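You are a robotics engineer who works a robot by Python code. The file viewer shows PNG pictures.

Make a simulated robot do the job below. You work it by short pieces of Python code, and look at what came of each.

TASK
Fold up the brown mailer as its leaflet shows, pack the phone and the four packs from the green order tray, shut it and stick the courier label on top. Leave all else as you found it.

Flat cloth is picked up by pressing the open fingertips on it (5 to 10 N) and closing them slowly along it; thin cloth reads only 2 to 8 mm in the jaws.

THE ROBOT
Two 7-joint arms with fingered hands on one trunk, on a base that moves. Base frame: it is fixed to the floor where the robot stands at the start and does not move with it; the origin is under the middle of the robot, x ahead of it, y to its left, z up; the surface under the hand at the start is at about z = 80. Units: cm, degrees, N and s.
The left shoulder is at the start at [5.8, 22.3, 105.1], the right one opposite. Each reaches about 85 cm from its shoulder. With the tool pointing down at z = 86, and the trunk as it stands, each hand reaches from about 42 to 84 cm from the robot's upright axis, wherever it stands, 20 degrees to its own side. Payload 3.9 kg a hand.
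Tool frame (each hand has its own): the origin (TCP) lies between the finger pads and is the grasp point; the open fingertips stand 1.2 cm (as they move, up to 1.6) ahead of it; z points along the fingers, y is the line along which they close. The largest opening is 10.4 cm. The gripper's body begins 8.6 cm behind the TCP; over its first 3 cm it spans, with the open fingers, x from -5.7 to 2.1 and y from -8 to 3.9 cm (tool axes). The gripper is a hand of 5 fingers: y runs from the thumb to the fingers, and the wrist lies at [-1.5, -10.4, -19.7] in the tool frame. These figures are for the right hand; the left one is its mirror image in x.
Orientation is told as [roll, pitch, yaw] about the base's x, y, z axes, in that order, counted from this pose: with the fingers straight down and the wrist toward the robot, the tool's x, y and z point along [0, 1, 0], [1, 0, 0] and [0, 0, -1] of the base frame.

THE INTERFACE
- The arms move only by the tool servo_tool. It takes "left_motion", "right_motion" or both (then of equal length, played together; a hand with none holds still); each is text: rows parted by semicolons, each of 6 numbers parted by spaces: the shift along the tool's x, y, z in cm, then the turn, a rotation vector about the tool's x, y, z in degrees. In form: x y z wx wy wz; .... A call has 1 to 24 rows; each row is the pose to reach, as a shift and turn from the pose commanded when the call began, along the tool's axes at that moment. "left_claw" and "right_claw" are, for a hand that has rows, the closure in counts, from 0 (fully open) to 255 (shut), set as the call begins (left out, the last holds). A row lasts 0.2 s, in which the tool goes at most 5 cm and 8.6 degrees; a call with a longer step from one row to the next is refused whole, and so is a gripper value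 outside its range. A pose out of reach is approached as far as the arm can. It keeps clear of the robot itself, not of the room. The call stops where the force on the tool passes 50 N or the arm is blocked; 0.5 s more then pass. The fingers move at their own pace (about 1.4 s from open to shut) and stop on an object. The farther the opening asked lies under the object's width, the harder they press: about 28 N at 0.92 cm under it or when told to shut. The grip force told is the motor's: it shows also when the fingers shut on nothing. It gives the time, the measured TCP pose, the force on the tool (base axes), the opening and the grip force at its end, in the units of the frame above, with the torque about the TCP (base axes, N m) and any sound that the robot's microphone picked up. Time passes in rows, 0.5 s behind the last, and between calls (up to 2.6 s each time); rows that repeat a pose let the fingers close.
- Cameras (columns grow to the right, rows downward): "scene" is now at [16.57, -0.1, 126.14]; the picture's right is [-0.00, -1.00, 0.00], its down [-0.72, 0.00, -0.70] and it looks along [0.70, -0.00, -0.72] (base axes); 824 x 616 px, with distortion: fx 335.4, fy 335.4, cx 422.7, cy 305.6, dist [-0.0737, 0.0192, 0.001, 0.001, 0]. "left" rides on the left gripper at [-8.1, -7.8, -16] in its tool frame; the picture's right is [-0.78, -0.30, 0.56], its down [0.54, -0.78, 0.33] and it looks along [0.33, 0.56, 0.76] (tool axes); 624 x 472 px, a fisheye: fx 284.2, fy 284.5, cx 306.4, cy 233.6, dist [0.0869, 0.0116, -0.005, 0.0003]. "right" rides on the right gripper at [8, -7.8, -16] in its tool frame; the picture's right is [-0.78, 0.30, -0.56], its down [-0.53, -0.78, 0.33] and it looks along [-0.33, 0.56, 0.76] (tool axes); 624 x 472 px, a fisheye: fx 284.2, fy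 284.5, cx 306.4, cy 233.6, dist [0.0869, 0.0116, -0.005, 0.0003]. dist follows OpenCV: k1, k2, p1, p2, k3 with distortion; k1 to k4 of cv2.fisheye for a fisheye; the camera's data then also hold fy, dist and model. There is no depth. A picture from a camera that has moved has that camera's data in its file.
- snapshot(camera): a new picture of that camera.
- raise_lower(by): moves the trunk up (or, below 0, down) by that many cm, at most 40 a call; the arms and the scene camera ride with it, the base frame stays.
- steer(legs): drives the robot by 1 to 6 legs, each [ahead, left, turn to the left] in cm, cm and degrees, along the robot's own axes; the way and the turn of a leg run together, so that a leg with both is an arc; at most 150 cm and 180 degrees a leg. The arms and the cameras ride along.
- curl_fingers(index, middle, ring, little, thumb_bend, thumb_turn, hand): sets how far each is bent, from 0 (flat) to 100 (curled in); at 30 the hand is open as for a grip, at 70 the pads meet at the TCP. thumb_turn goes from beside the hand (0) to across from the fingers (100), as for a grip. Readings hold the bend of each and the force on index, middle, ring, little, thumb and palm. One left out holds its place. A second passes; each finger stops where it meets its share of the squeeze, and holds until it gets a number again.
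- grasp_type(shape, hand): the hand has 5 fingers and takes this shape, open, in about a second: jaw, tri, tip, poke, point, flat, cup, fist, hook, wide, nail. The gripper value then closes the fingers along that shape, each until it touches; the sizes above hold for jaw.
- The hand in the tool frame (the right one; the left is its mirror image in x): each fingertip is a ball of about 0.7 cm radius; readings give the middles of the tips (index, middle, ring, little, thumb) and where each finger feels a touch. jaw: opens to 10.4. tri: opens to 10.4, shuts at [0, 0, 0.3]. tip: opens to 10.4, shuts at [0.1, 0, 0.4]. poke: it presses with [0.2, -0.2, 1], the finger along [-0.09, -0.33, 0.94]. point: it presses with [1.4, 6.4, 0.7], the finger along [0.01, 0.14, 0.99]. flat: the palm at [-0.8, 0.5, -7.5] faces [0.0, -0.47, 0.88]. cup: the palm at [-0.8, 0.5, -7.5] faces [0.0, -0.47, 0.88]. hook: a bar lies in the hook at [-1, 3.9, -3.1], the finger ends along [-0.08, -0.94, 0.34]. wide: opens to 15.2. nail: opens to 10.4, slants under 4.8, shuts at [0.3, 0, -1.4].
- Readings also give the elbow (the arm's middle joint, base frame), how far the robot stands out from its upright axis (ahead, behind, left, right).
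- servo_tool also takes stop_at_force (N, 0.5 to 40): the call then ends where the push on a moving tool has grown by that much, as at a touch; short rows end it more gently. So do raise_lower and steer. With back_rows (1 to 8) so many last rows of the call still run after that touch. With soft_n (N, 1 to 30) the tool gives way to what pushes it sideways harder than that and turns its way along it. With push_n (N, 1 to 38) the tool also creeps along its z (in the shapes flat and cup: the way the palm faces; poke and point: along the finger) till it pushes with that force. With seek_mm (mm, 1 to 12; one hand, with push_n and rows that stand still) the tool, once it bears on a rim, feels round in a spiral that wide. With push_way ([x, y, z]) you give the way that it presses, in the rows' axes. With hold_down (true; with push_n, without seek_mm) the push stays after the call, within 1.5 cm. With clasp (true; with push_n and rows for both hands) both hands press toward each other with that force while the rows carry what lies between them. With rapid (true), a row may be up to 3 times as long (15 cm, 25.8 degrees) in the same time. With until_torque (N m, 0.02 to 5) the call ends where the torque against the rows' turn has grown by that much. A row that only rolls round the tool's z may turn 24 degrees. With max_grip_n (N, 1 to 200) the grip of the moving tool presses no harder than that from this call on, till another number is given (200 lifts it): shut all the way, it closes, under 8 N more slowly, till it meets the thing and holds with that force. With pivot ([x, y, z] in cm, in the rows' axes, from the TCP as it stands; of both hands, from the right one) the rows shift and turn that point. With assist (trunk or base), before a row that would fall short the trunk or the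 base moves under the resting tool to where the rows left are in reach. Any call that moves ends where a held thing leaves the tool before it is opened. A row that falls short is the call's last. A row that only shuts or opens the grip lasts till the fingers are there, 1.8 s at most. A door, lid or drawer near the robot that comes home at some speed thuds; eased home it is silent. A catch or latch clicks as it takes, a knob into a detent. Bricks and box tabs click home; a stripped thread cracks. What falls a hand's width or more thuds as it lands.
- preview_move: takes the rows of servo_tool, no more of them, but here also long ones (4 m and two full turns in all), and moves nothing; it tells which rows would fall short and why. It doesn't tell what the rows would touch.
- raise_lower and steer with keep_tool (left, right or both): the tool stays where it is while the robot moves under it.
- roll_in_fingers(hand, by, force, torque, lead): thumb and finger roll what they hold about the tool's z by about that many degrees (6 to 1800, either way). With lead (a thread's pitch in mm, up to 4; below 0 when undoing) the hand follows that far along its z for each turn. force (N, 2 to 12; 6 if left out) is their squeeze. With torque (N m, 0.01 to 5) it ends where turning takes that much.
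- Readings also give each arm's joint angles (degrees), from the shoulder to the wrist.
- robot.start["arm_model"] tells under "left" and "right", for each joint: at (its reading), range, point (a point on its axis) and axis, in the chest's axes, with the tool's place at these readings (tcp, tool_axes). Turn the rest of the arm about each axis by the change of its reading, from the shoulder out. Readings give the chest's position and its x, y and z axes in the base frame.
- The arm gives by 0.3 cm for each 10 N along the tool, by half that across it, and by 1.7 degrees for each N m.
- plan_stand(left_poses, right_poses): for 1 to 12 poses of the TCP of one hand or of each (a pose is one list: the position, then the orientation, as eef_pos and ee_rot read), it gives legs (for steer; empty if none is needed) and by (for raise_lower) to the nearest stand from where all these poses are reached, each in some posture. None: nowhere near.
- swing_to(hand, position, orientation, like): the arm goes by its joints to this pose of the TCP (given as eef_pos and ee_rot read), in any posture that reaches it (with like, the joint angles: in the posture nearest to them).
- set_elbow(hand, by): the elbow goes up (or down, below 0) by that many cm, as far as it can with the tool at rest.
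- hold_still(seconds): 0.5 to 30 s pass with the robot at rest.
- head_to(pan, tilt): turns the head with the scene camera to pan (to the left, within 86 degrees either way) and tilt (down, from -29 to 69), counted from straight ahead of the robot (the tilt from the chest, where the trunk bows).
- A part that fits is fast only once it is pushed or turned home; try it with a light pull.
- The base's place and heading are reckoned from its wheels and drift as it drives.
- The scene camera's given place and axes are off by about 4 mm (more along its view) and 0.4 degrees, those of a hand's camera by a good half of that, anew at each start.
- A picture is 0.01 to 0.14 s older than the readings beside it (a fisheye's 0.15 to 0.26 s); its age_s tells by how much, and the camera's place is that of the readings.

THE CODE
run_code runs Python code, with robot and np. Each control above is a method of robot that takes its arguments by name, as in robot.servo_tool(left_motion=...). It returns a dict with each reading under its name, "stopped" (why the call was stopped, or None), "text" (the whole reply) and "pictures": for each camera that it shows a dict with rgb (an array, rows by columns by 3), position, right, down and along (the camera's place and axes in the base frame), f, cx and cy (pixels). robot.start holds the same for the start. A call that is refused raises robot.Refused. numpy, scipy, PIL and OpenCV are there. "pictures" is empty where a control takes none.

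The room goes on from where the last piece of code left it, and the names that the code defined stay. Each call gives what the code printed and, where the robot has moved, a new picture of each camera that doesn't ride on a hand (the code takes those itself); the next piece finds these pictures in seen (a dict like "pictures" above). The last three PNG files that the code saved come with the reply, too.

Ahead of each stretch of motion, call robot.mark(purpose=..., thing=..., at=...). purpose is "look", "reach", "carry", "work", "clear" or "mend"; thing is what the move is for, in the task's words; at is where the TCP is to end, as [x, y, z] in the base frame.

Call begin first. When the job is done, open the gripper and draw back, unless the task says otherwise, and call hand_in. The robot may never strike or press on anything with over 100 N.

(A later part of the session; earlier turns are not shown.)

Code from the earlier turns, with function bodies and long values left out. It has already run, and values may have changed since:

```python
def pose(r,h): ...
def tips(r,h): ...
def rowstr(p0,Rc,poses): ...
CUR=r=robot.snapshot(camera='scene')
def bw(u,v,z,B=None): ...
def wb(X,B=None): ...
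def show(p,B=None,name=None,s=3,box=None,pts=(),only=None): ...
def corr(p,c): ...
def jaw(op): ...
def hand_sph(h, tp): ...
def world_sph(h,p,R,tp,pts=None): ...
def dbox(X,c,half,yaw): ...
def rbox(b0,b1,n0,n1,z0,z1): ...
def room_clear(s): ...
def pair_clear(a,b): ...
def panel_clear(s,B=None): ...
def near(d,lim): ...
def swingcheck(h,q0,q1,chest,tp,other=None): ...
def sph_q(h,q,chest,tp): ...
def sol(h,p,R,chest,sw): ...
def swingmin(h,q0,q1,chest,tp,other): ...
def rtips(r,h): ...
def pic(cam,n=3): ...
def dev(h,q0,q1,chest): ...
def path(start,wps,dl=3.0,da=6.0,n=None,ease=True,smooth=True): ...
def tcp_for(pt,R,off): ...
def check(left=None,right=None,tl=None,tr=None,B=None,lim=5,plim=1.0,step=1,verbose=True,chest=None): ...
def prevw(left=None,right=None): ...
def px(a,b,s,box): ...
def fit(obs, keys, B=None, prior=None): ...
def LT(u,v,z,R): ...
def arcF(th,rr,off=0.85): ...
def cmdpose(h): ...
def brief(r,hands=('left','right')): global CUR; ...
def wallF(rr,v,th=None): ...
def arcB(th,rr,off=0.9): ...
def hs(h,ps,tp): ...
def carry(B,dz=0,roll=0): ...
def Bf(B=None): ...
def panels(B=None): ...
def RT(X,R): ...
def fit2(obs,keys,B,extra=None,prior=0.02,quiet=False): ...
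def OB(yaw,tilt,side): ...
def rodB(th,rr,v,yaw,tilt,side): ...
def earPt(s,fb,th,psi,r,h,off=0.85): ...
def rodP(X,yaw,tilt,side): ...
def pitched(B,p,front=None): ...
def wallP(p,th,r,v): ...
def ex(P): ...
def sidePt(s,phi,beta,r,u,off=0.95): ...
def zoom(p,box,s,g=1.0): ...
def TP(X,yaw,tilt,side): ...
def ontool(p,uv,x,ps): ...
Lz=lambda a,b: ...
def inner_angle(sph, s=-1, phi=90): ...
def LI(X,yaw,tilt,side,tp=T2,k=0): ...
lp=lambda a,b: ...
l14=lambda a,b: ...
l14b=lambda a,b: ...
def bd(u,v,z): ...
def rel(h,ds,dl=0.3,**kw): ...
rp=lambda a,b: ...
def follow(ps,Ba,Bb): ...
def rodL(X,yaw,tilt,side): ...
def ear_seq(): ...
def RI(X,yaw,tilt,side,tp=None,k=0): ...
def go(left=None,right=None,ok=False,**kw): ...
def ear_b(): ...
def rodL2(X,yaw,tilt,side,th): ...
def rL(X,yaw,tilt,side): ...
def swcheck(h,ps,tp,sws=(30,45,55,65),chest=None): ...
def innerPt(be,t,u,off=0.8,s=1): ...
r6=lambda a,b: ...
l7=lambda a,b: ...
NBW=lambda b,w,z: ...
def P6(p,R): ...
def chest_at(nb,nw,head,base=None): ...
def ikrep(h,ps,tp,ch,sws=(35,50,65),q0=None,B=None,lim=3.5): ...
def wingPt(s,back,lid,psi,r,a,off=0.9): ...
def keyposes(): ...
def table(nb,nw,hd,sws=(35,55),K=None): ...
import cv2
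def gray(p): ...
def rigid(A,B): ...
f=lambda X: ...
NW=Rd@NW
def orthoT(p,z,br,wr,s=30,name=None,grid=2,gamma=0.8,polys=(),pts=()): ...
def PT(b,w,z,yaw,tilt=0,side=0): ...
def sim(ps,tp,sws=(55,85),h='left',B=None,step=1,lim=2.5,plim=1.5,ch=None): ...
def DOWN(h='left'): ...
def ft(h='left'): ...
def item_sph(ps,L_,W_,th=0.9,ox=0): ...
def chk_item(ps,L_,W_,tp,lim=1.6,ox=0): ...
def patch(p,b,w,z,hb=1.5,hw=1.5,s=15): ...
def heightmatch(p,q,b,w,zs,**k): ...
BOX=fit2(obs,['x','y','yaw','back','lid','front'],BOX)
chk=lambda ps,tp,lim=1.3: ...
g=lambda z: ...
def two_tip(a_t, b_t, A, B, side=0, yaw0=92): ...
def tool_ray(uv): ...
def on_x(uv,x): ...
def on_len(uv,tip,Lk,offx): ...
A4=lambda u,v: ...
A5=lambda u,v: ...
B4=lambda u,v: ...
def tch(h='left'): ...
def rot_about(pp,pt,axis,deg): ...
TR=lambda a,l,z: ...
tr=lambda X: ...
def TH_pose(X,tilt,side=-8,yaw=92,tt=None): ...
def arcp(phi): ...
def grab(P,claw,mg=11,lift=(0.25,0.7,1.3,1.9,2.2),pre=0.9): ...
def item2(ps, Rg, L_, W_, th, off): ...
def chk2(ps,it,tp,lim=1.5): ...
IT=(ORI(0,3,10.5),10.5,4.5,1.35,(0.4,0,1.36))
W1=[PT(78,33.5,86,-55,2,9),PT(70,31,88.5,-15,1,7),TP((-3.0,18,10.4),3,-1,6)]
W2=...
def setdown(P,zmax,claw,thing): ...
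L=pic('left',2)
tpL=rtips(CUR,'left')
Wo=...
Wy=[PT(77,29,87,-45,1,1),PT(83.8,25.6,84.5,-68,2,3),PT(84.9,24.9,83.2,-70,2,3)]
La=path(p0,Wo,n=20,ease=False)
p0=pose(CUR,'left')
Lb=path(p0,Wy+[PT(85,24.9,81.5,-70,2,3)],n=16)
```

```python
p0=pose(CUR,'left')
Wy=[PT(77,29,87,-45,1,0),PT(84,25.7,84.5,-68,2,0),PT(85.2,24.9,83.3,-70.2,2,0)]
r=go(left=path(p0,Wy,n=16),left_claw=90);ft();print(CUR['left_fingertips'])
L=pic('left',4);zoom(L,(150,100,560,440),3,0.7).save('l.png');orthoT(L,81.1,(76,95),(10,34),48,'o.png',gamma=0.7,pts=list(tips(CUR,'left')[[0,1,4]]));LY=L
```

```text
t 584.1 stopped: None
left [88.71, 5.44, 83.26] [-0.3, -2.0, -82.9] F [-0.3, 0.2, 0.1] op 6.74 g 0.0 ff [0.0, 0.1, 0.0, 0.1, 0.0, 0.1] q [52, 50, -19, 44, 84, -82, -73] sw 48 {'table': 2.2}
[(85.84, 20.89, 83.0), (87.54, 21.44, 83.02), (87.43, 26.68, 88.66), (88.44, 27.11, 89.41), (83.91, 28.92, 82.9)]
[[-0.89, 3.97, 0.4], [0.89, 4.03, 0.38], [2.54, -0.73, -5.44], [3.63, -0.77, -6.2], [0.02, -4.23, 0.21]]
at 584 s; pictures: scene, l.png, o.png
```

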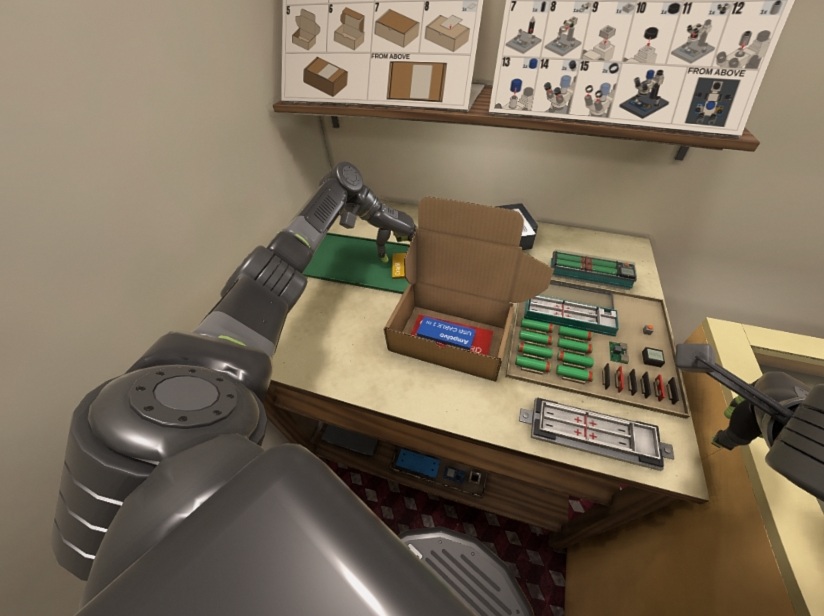

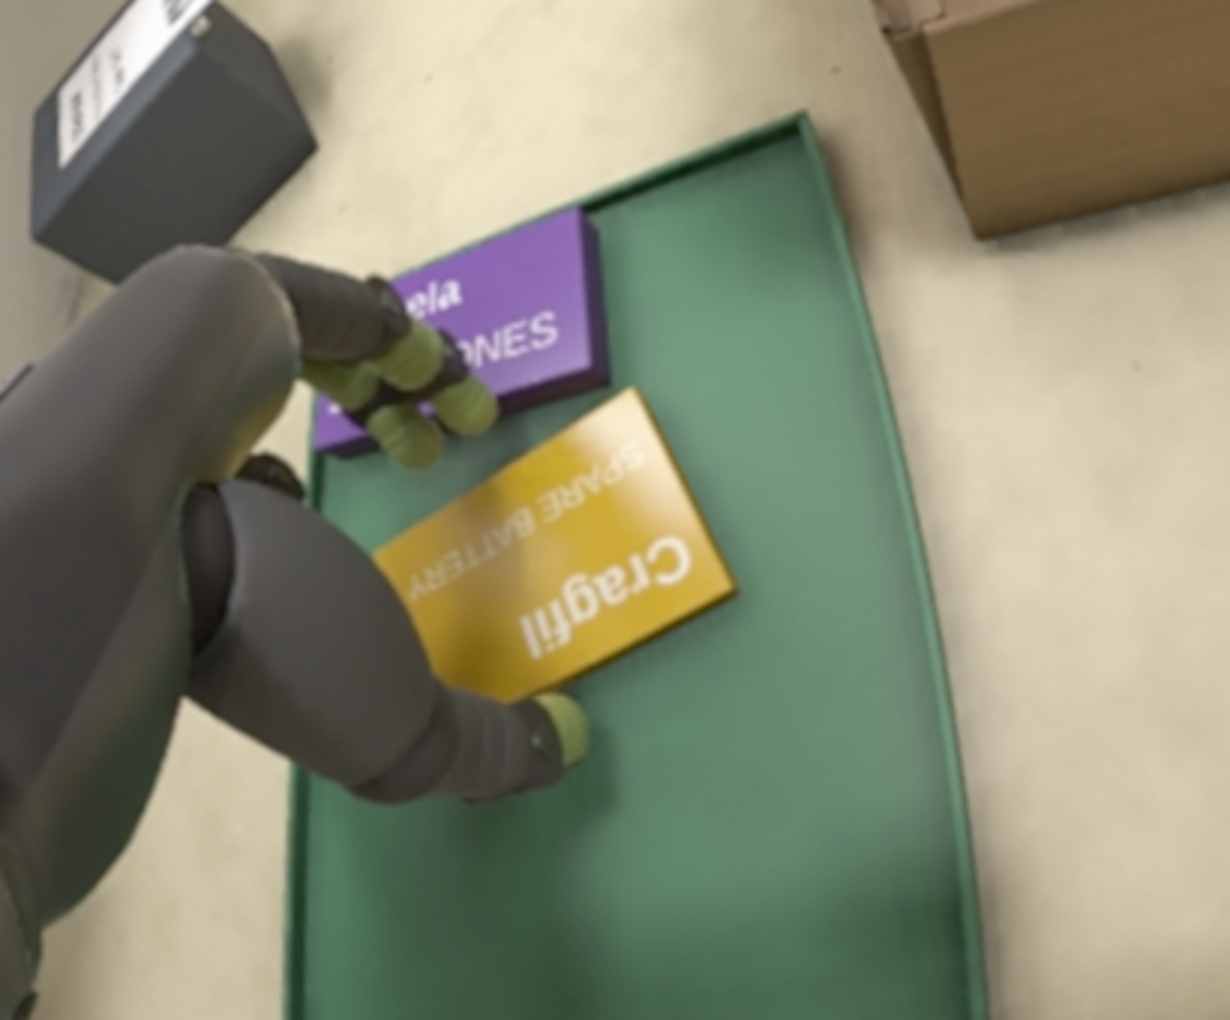

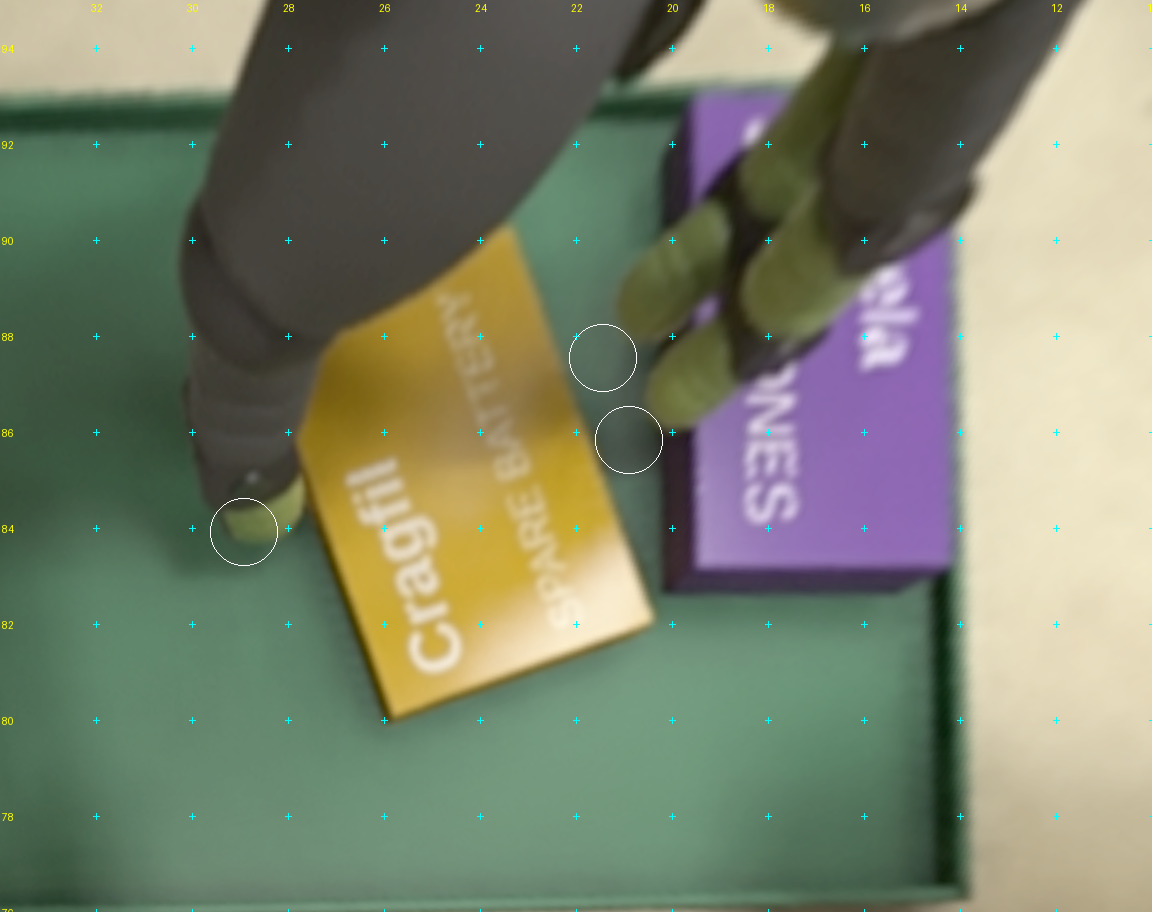

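```python
P=PT(85.25,24.82,81.5,-70.2,1.0,0)
r=go(left=path(pose(CUR,'left'),[(P[0]+[0,0,0.8],P[1])],n=3))
r=go(left=path(pose(CUR,'left'),[(P[0]-[0,0,0.5],P[1])],n=6,ease=False),stop_at_force=3.0);ft();tch()
pp=pose(CUR,'left')
r=go(left=[pp]*3,keep=True,prev=False,push_n=6,push_way=DOWN());ft();tch()
pp=pose(CUR,'left')
r=go(left=[pp]*5,keep=True,prev=False,left_claw=140,max_grip_n=12);ft();tch()
L=pic('left',2);zoom(L,(150,100,560,440),3,0.7).save('l.png')
```

```text
t 585.0 stopped: None
left [88.52, 5.33, 82.42] [0.0, -0.9, -83.4] F [-0.3, 0.7, 0.7] op 6.74 g 0.0 ff [0.0, 0.1, 0.0, 0.0, 0.1, 0.0] q [51, 50, -19, 44, 83, -81, -73] sw 48 {'table': 1.4}
t 586.8 stopped: stopped in row 6 (left hand): the force on the tool changed by as much as was asked; the commanded pose now lies on the row's line, as far along as the tool got
left [88.73, 5.4, 81.49] [-0.1, -0.9, -83.1] F [-0.4, -0.3, 2.4] op 6.73 g 0.0 ff [0.0, 0.0, 0.1, 0.0, 2.0, 0.0] q [52, 49, -20, 42, 83, -81, -74] sw 48 {'table': 0.5}
  > left_touch: [-, -, -, -, [-0.4, -4.59, 1.08]]
[(85.86, 20.86, 81.15), (87.55, 21.4, 81.17), (87.48, 26.53, 86.91), (88.49, 26.95, 87.67), (83.95, 28.89, 81.21)]
4 touch (83.44, 29.08, 80.34) rel (-0.51, 0.18, -0.87) below horiz 58.1 F 2.0
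t 587.8 stopped: None
left [88.73, 5.38, 81.48] [0.0, -0.8, -83.0] F [-0.73, -0.6, 4.27] op 6.72 g 0.1 ff [0.1, 0.7, 0.0, 0.0, 4.4, 0.0] q [52, 49, -20, 42, 82, -80, -75] sw 48 {'table': 0.4}
  > left_touch: [-, [1.32, 3.92, 1.27], -, -, [-0.38, -4.68, 1.17]]
[(85.87, 20.84, 81.14), (87.56, 21.39, 81.16), (87.48, 26.5, 86.91), (88.49, 26.92, 87.67), (83.95, 28.87, 81.21)]
1 touch (87.93, 21.63, 80.26) rel (0.37, 0.24, -0.89) below horiz 63.7 F 0.7
4 touch (83.42, 29.15, 80.24) rel (-0.52, 0.28, -0.97) below horiz 58.5 F 4.4
t 589.3 stopped: None
left [88.66, 5.57, 81.43] [0.0, -0.6, -83.1] F [-0.49, 1.19, 5.3] op 5.12 g 12.1 ff [5.4, 5.1, 0.0, 0.0, 14.2, 0.0] q [52, 49, -20, 42, 82, -81, -74] sw 48 {'table': 0.3}
  > left_touch: [[-0.83, 2.46, 0.52], [0.92, 2.48, 0.46], -, -, [-0.1, -3.58, 0.69]]
[(85.45, 22.03, 81.09), (87.0, 22.5, 81.1), (87.25, 26.6, 87.41), (88.29, 27.04, 88.02), (83.98, 28.58, 81.09)]
0 touch (85.3, 22.45, 80.94) rel (-0.15, 0.42, -0.15) below horiz 19.0 F 5.4
1 touch (86.95, 23.02, 81.0) rel (-0.05, 0.52, -0.11) below horiz 11.3 F 5.1
4 touch (83.95, 28.39, 80.7) rel (-0.03, -0.19, -0.39) below horiz 63.2 F 14.2
at 589 s; pictures: scene, l.png
```

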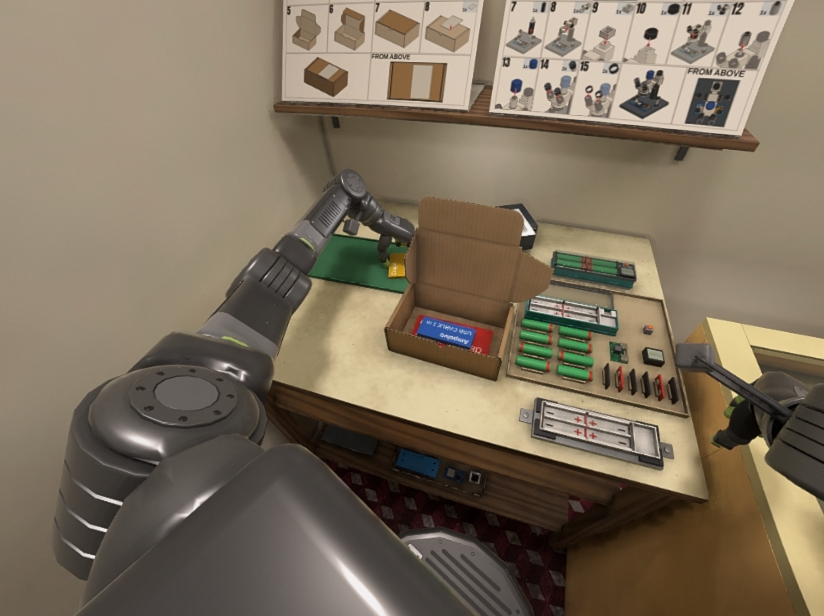

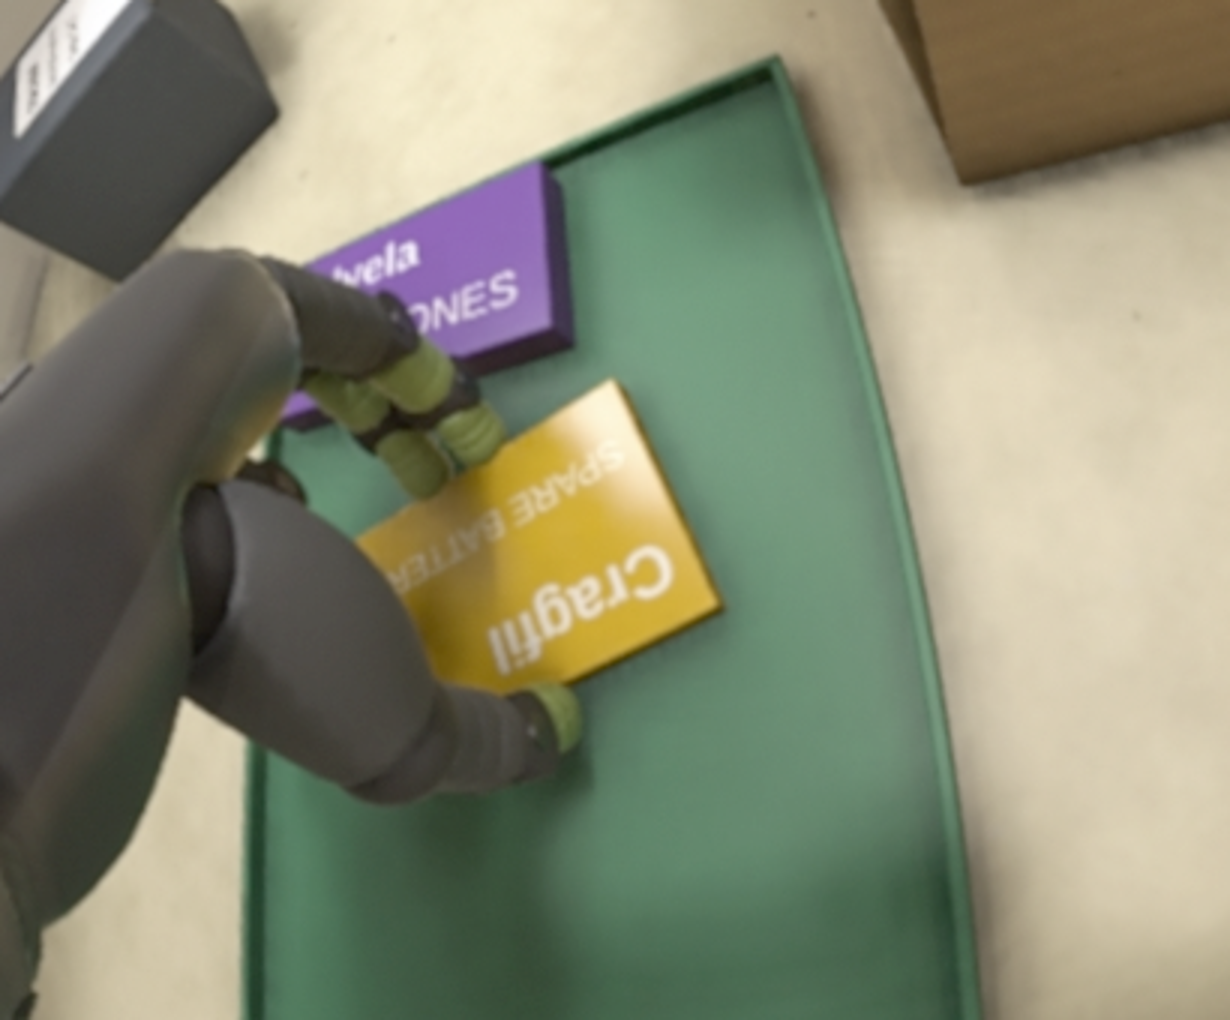

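```python
L0_=L;pp=pose(CUR,'left')
robot.mark(purpose='carry',thing='yellow spare battery pack',at=bw(0,0,4.4).round(1).tolist())
r=go(left=[(pp[0]+[0,0,z],pp[1]) for z in (0.3,0.7,1.2,1.7,2.0)],keep=True,prev=False,ok=True);ft();tch();print(CUR['left_fingertips'])
LG=pic('left',3);zoom(LG,(280,190,420,350),8,0.7).save('l.png')
def flow(A,B,pts,win=11):
    p1,st,er=cv2.calcOpticalFlowPyrLK(gray(A),gray(B),np.array(pts,np.float32).reshape(-1,1,2),None,winSize=(win,win),maxLevel=0);return (p1.reshape(-1,2)-pts).round(2).tolist()
ptsY=np.array([[590,455],[645,570],[520,650],[470,520]])/3+[150,100]
print(flow(L0_,LG,ptsY))
```

```text
t 590.8 stopped: None
left [88.74, 5.36, 83.21] [0.0, -1.0, -83.0] F [-0.9, -0.3, -0.5] op 5.05 g 11.1 ff [5.2, 5.5, 0.1, 0.1, 10.6, 0.0] q [52, 50, -19, 44, 83, -82, -72] sw 48 {'table': 2.1}
  > left_touch: [[-0.99, 2.46, 0.48], [0.88, 2.55, 0.38], -, -, [0.01, -3.4, 0.46]]
[(85.59, 21.7, 82.85), (87.13, 22.32, 82.9), (87.52, 26.3, 89.66), (88.64, 26.73, 90.23), (84.1, 28.39, 82.84)]
0 touch (85.28, 22.21, 82.77) rel (-0.31, 0.51, -0.08) below horiz 7.6 F 5.2
1 touch (87.07, 22.76, 82.87) rel (-0.06, 0.44, -0.03) below horiz 3.5 F 5.5
4 touch (84.23, 28.06, 82.69) rel (0.14, -0.33, -0.15) below horiz 23.5 F 10.6
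[[-0.87, 3.05, 0.41], [0.79, 2.99, 0.36], [2.5, -0.51, -6.46], [3.7, -0.52, -7.03], [-0.01, -3.75, 0.3]]
[[1.41, -1.06], [0.32, -0.36], [0.49, -0.18], [-0.0, 0.39]]
at 591 s; pictures: scene, l.png
```

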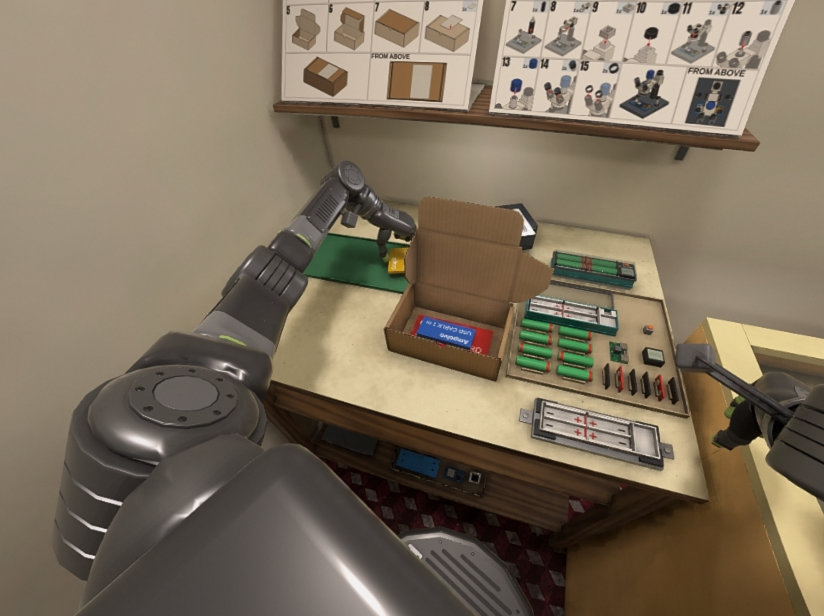

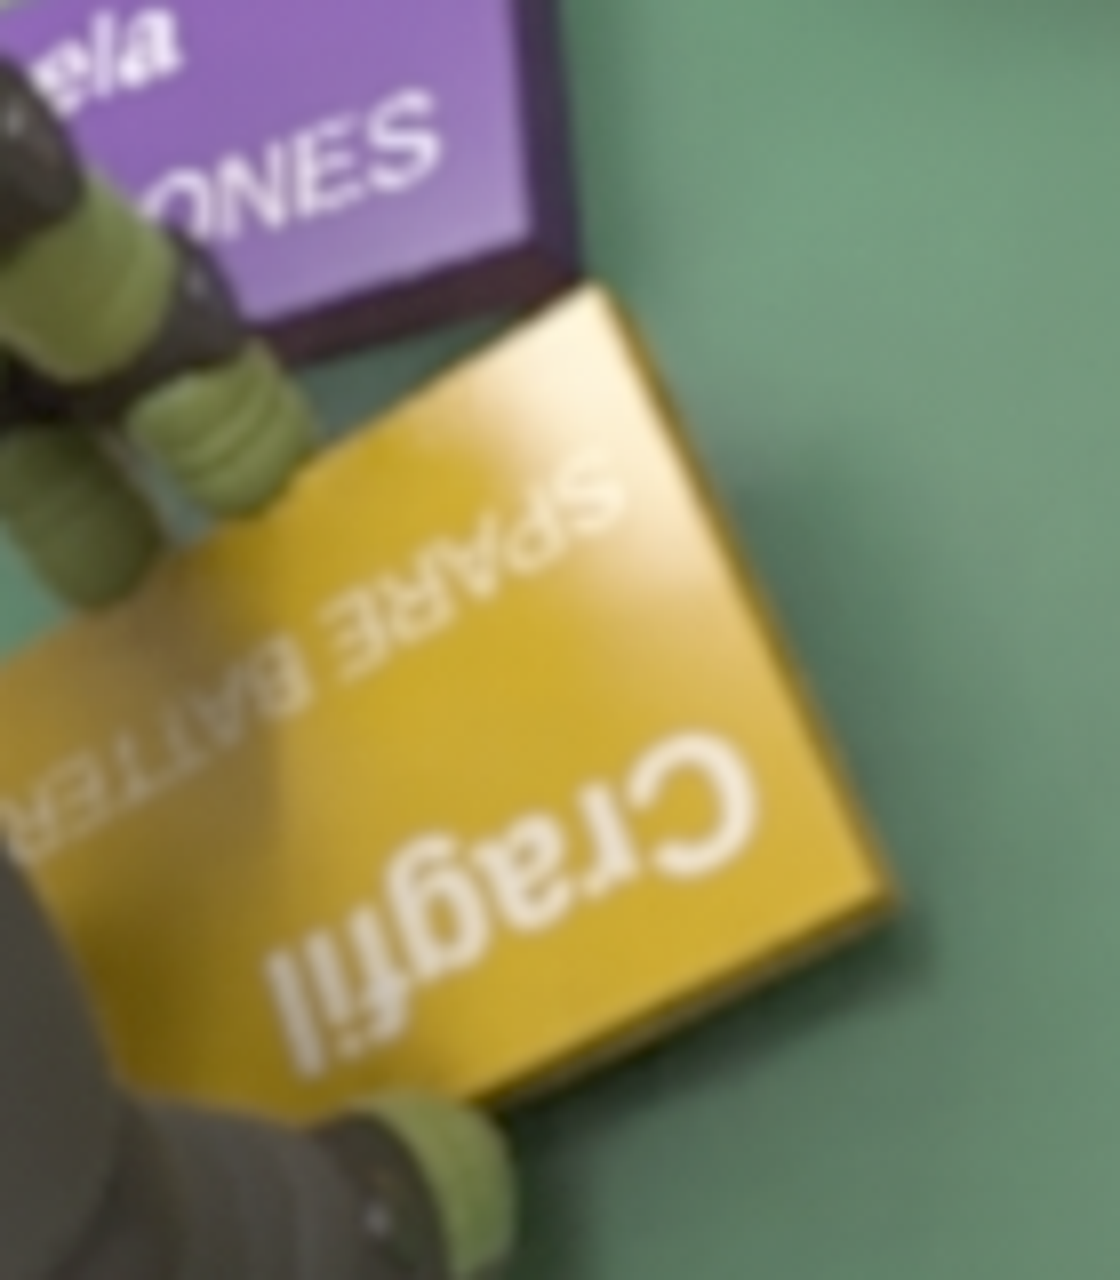

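```python
p0=pose(CUR,'left');tpL=rtips(CUR,'left')
W1=[PT(80,28.5,83.4,-50,1,0),PT(72,30.5,83.2,-18,1,0)]
La=path(p0,W1,n=13);chk(La,tpL,3);
r=go(left=La,ok=True);ft();tch();print(CUR['left_fingertips'])
L=pic('left',3);zoom(L,(280,190,420,350),8,0.7).save('l.png')
ptsY=np.array([[700,790],[330,1000],[480,870],[370,650],[220,740]])/8+[280,190]
print(flow(LG,L,ptsY))
```

```text
t 593.6 stopped: stopped in row 13 (left hand): the held thing left the tool; the commanded pose is now the measured one
left [78.48, 13.27, 83.31] [-0.1, -0.9, -37.7] F [-0.9, 0.1, -0.4] op 4.46 g 0.1 ff [0.0, 0.0, 0.0, 0.0, 0.0, 0.0] q [-21, 68, 22, 100, 70, -52, -1] sw 77 {'wallL': 2.6, 'table': 2.2}
[(76.02, 28.24, 82.95), (76.78, 29.69, 82.92), (74.0, 32.95, 89.09), (74.34, 33.96, 89.69), (70.77, 31.66, 82.95)]
[[-0.87, 3.05, 0.41], [0.77, 3.13, 0.44], [2.54, -0.67, -5.8], [3.6, -0.78, -6.4], [0.02, -3.15, 0.31]]
[[0.43, -24.63], [-1.37, -99.17], [2.4, 2.87], [7.9, 5.61], [11.6, -50.53]]
at 594 s; pictures: scene, l.png
```

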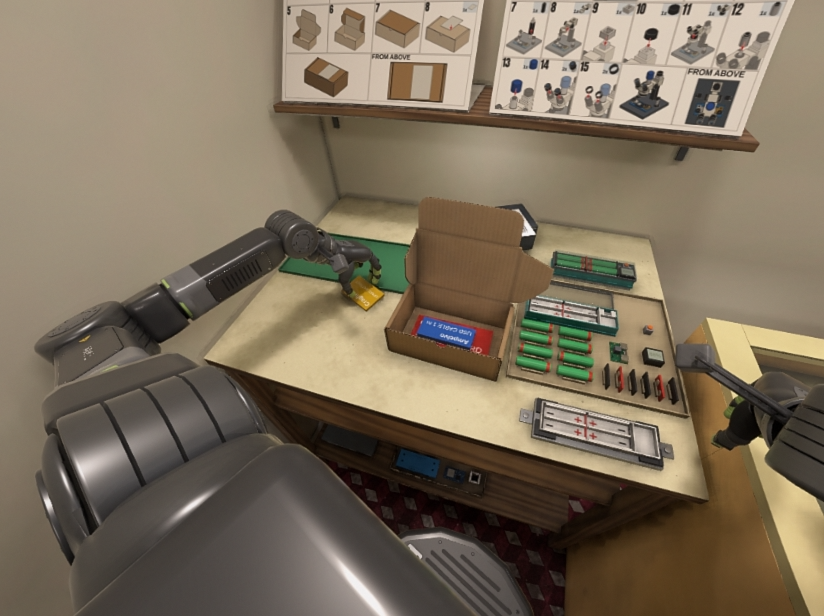

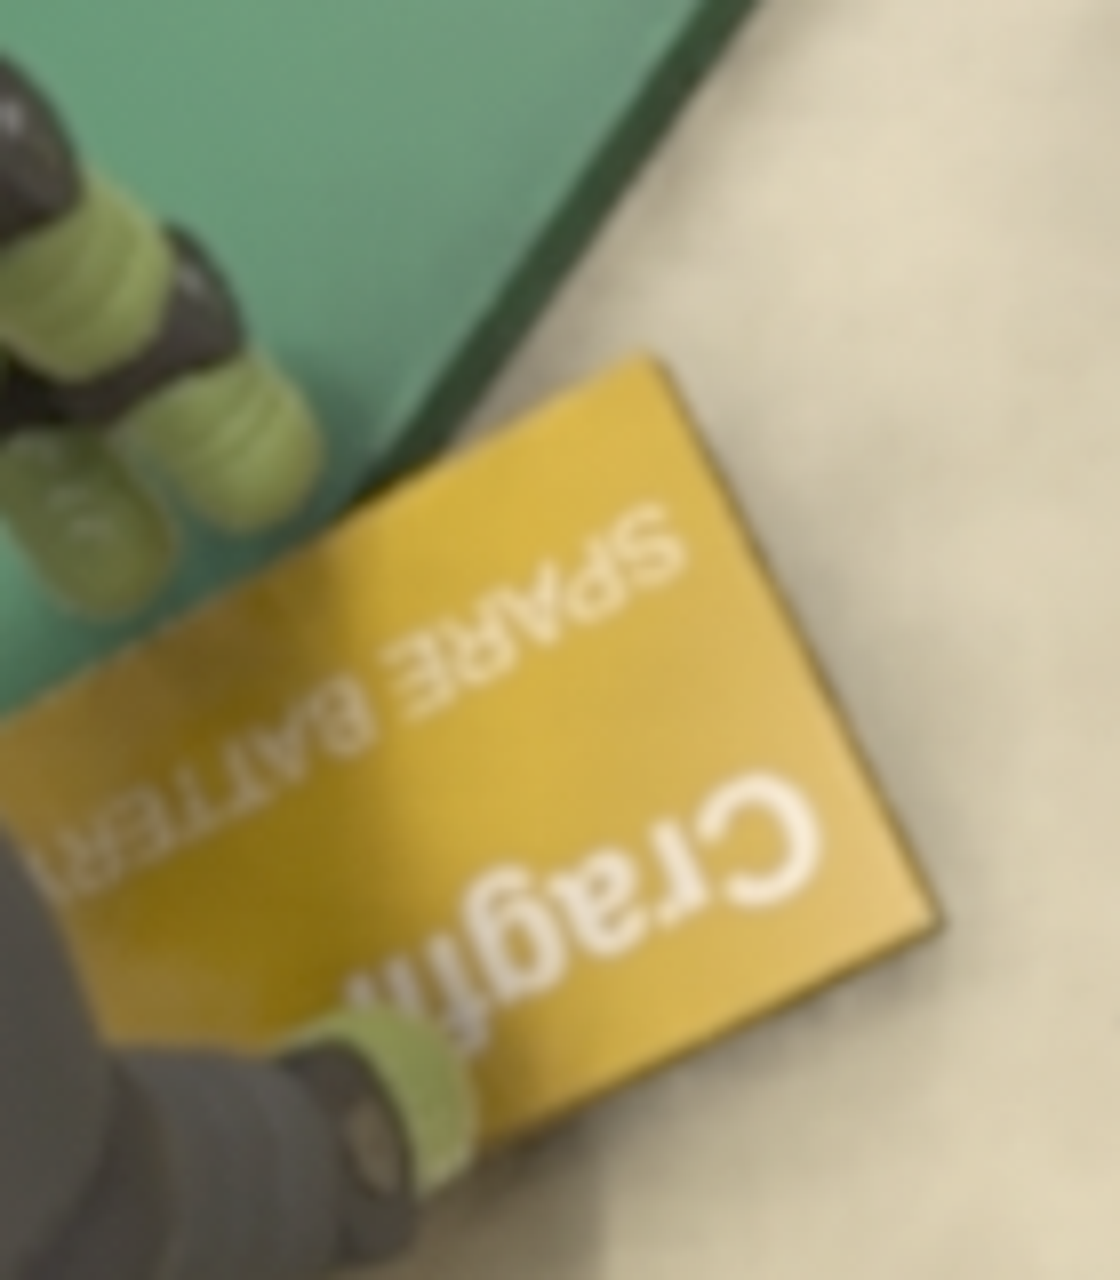

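```python
L=pic('left',6);S=pic('scene',8)
orthoT(L,81.2,(64,84),(20,42),50,'o.png',gamma=0.7,pts=list(tips(CUR,'left')[[0,1,4]]))
zoom(L,(220,180,440,380),6,0.7).save('l.png');zoom(S,(320,250,420,330),14,0.7).save('s.png');print(f(np.array(L['position'])),CUR['text'][-400:])
```

```text
(62.87, 26.57, 98.96)  travel left (down, up): [-26.6, 12.5]
robot x, y, heading: [15.22, -5.16, -35.4]
stands out: [49.2, 38.6, 60.4, 48.1]
chest position: [14.3, -4.64, 115.25]
chest axes: [[0.8124, -0.5802, -0.0588], [0.5811, 0.8138, -0.0015], [0.0487, -0.0329, 0.9983]]
head pan, tilt: [39.9, 44.9]
stops so far: 1
stopped in row 13 (left hand): the held thing left the tool; the commanded pose is now the measured one
at 594 s; pictures: o.png, l.png, s.png
```

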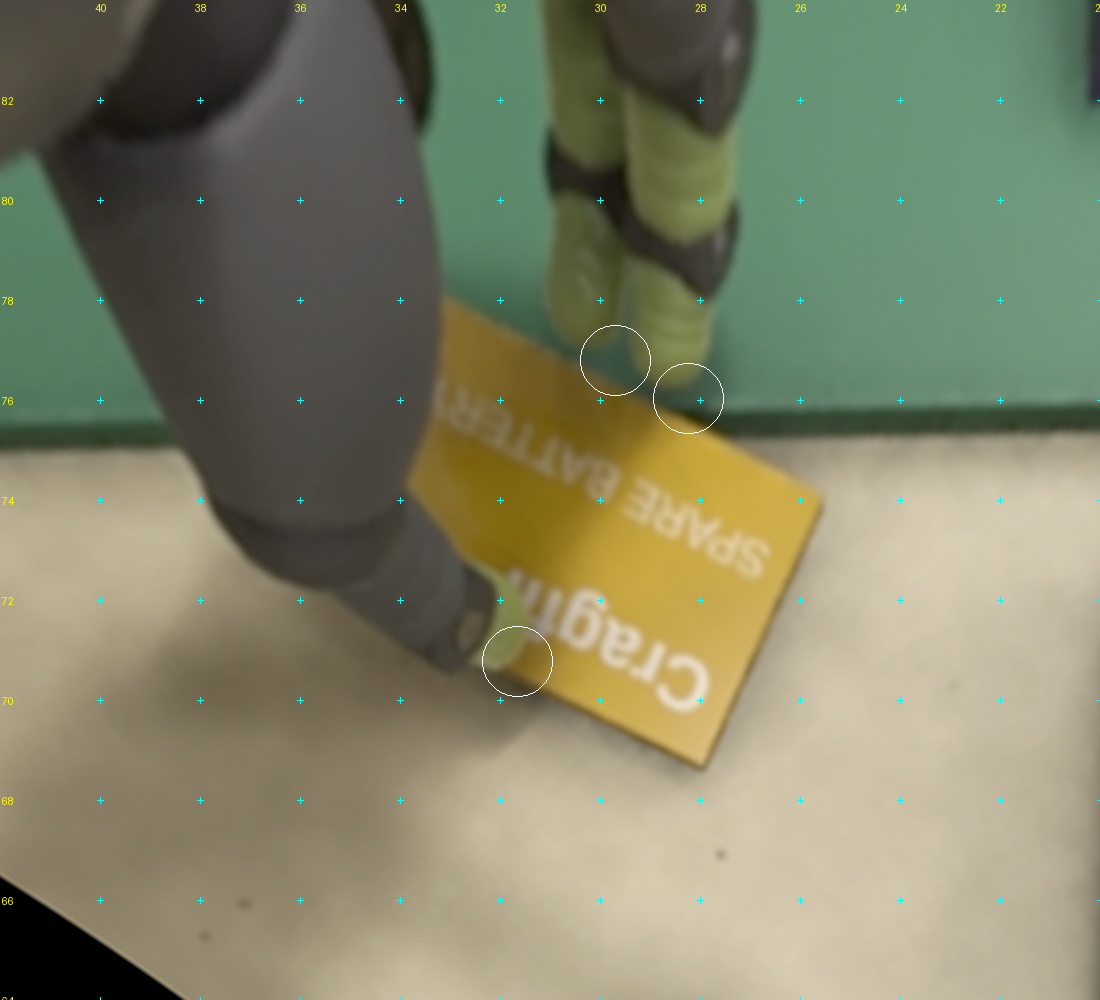

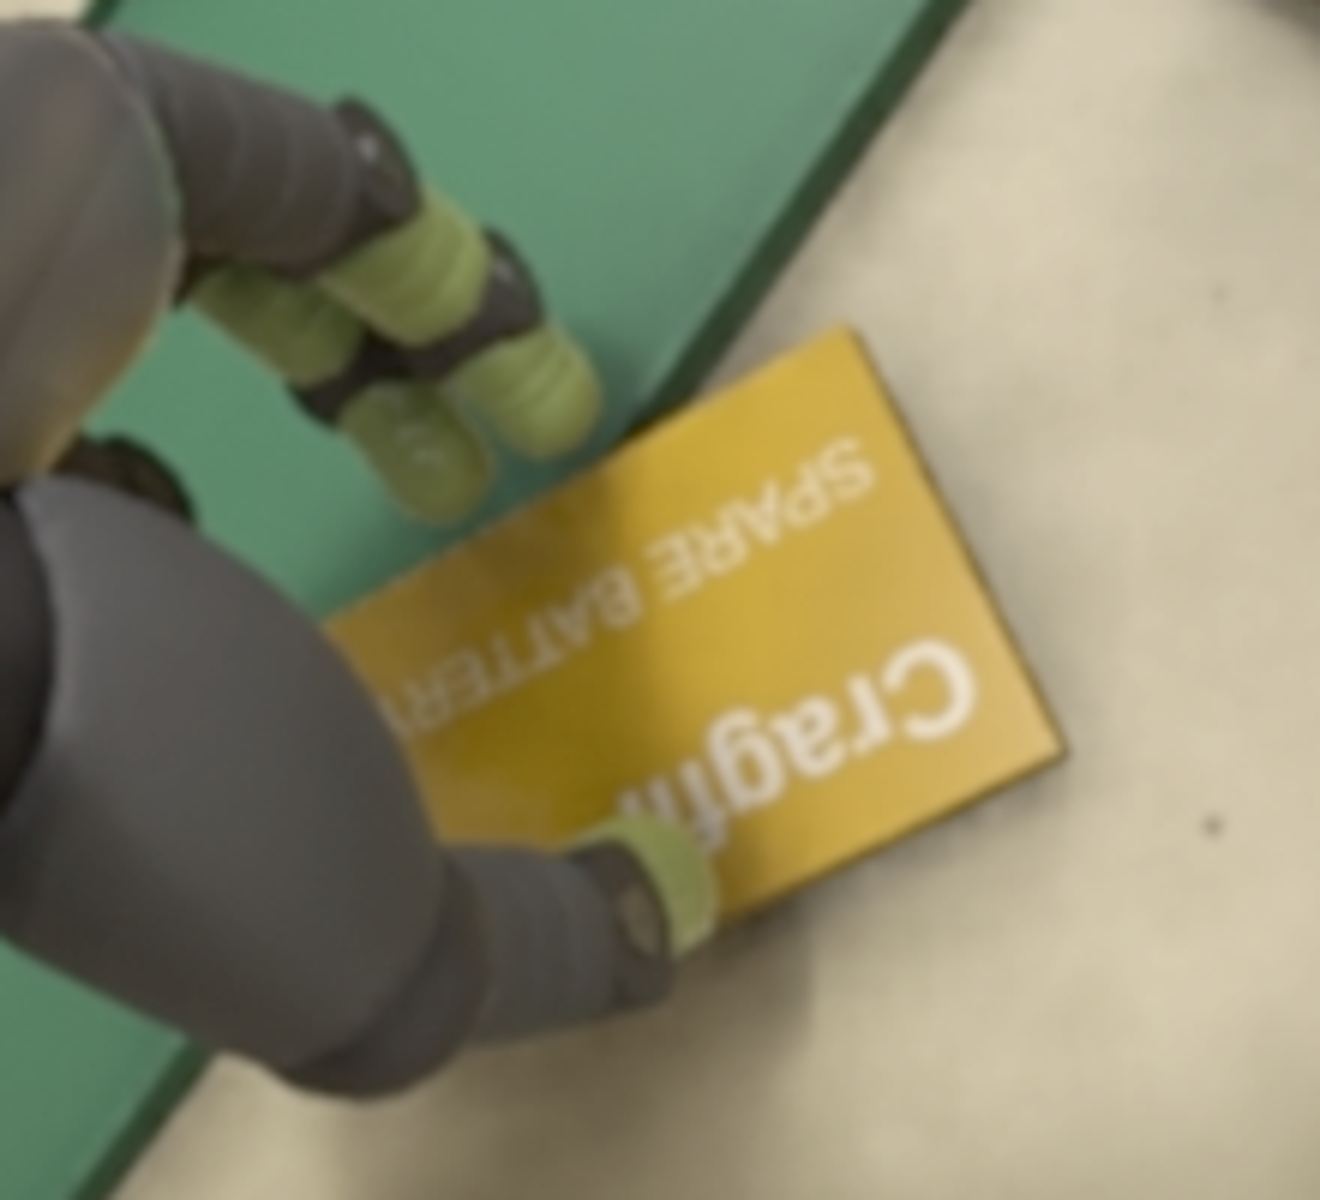

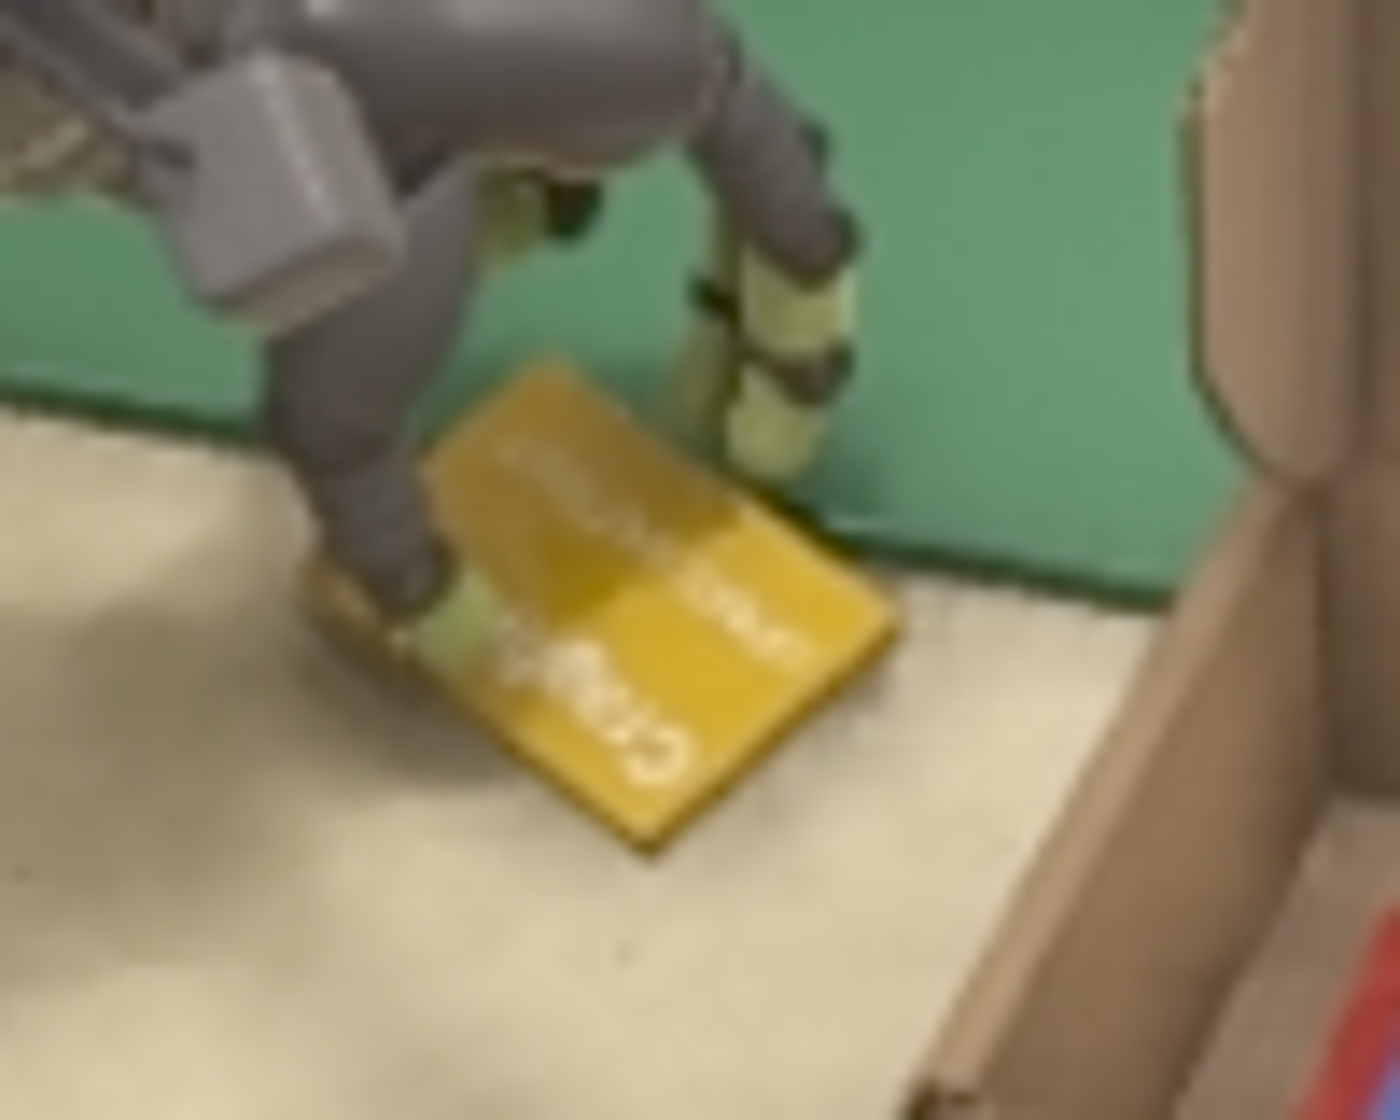

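```python
tt=np.array([[-0.88,3.7,0.42],[0.88,3.7,0.40],[0,0,0],[0,0,0],[0,-3.9,0.27]])
def pin(A,B,side,tt,yaw0):
    return two_tip((tt[0]+tt[1])/2,tt[4],A,B,side=side,yaw0=yaw0)
(pz,Rz_),v=pin(NBW(77.5,30.6,81.5),NBW(70.7,33.88,80.8),3.7,tt,-25);print(v,f(pz))
robot.mark(purpose='mend',thing='yellow spare battery pack',at=pz.round(1).tolist())
p0=pose(CUR,'left')
r=go(left=path(p0,[(p0[0]+[0,0,0.6]+0.6*NW,p0[1]),(pz+[0,0,1.7],Rz_)],n=6),left_claw=103);ft();print(CUR['left_fingertips'])
L=pic('left',4);zoom(L,(220,180,440,380),6,0.7).save('l.png');orthoT(L,81.3,(64,84),(20,42),50,'o.png',gamma=0.7,pts=list(tips(CUR,'left')[[0,1,4]]))
```

```text
[-25.80228304   6.34921028] (74.18, 32.21, 81.5)
t 595.7 stopped: None
left [79.44, 15.08, 83.16] [3.9, -6.2, -38.5] F [0.0, -0.9, 0.4] op 5.99 g 0.1 ff [0.1, 0.1, 0.0, 0.0, 0.1, 0.0] q [-25, 63, 28, 101, 67, -48, -6] sw 74 {'wallL': 3.0, 'table': 1.7}
[(77.14, 29.86, 83.12), (77.86, 31.36, 83.24), (73.87, 34.8, 88.75), (74.17, 35.81, 89.51), (70.67, 34.08, 82.47)]
[[-0.92, 3.72, 0.38], [0.75, 3.73, 0.38], [2.52, -0.73, -5.54], [3.61, -0.81, -6.24], [0.08, -3.96, 0.27]]
at 596 s; pictures: scene, l.png, o.png
```

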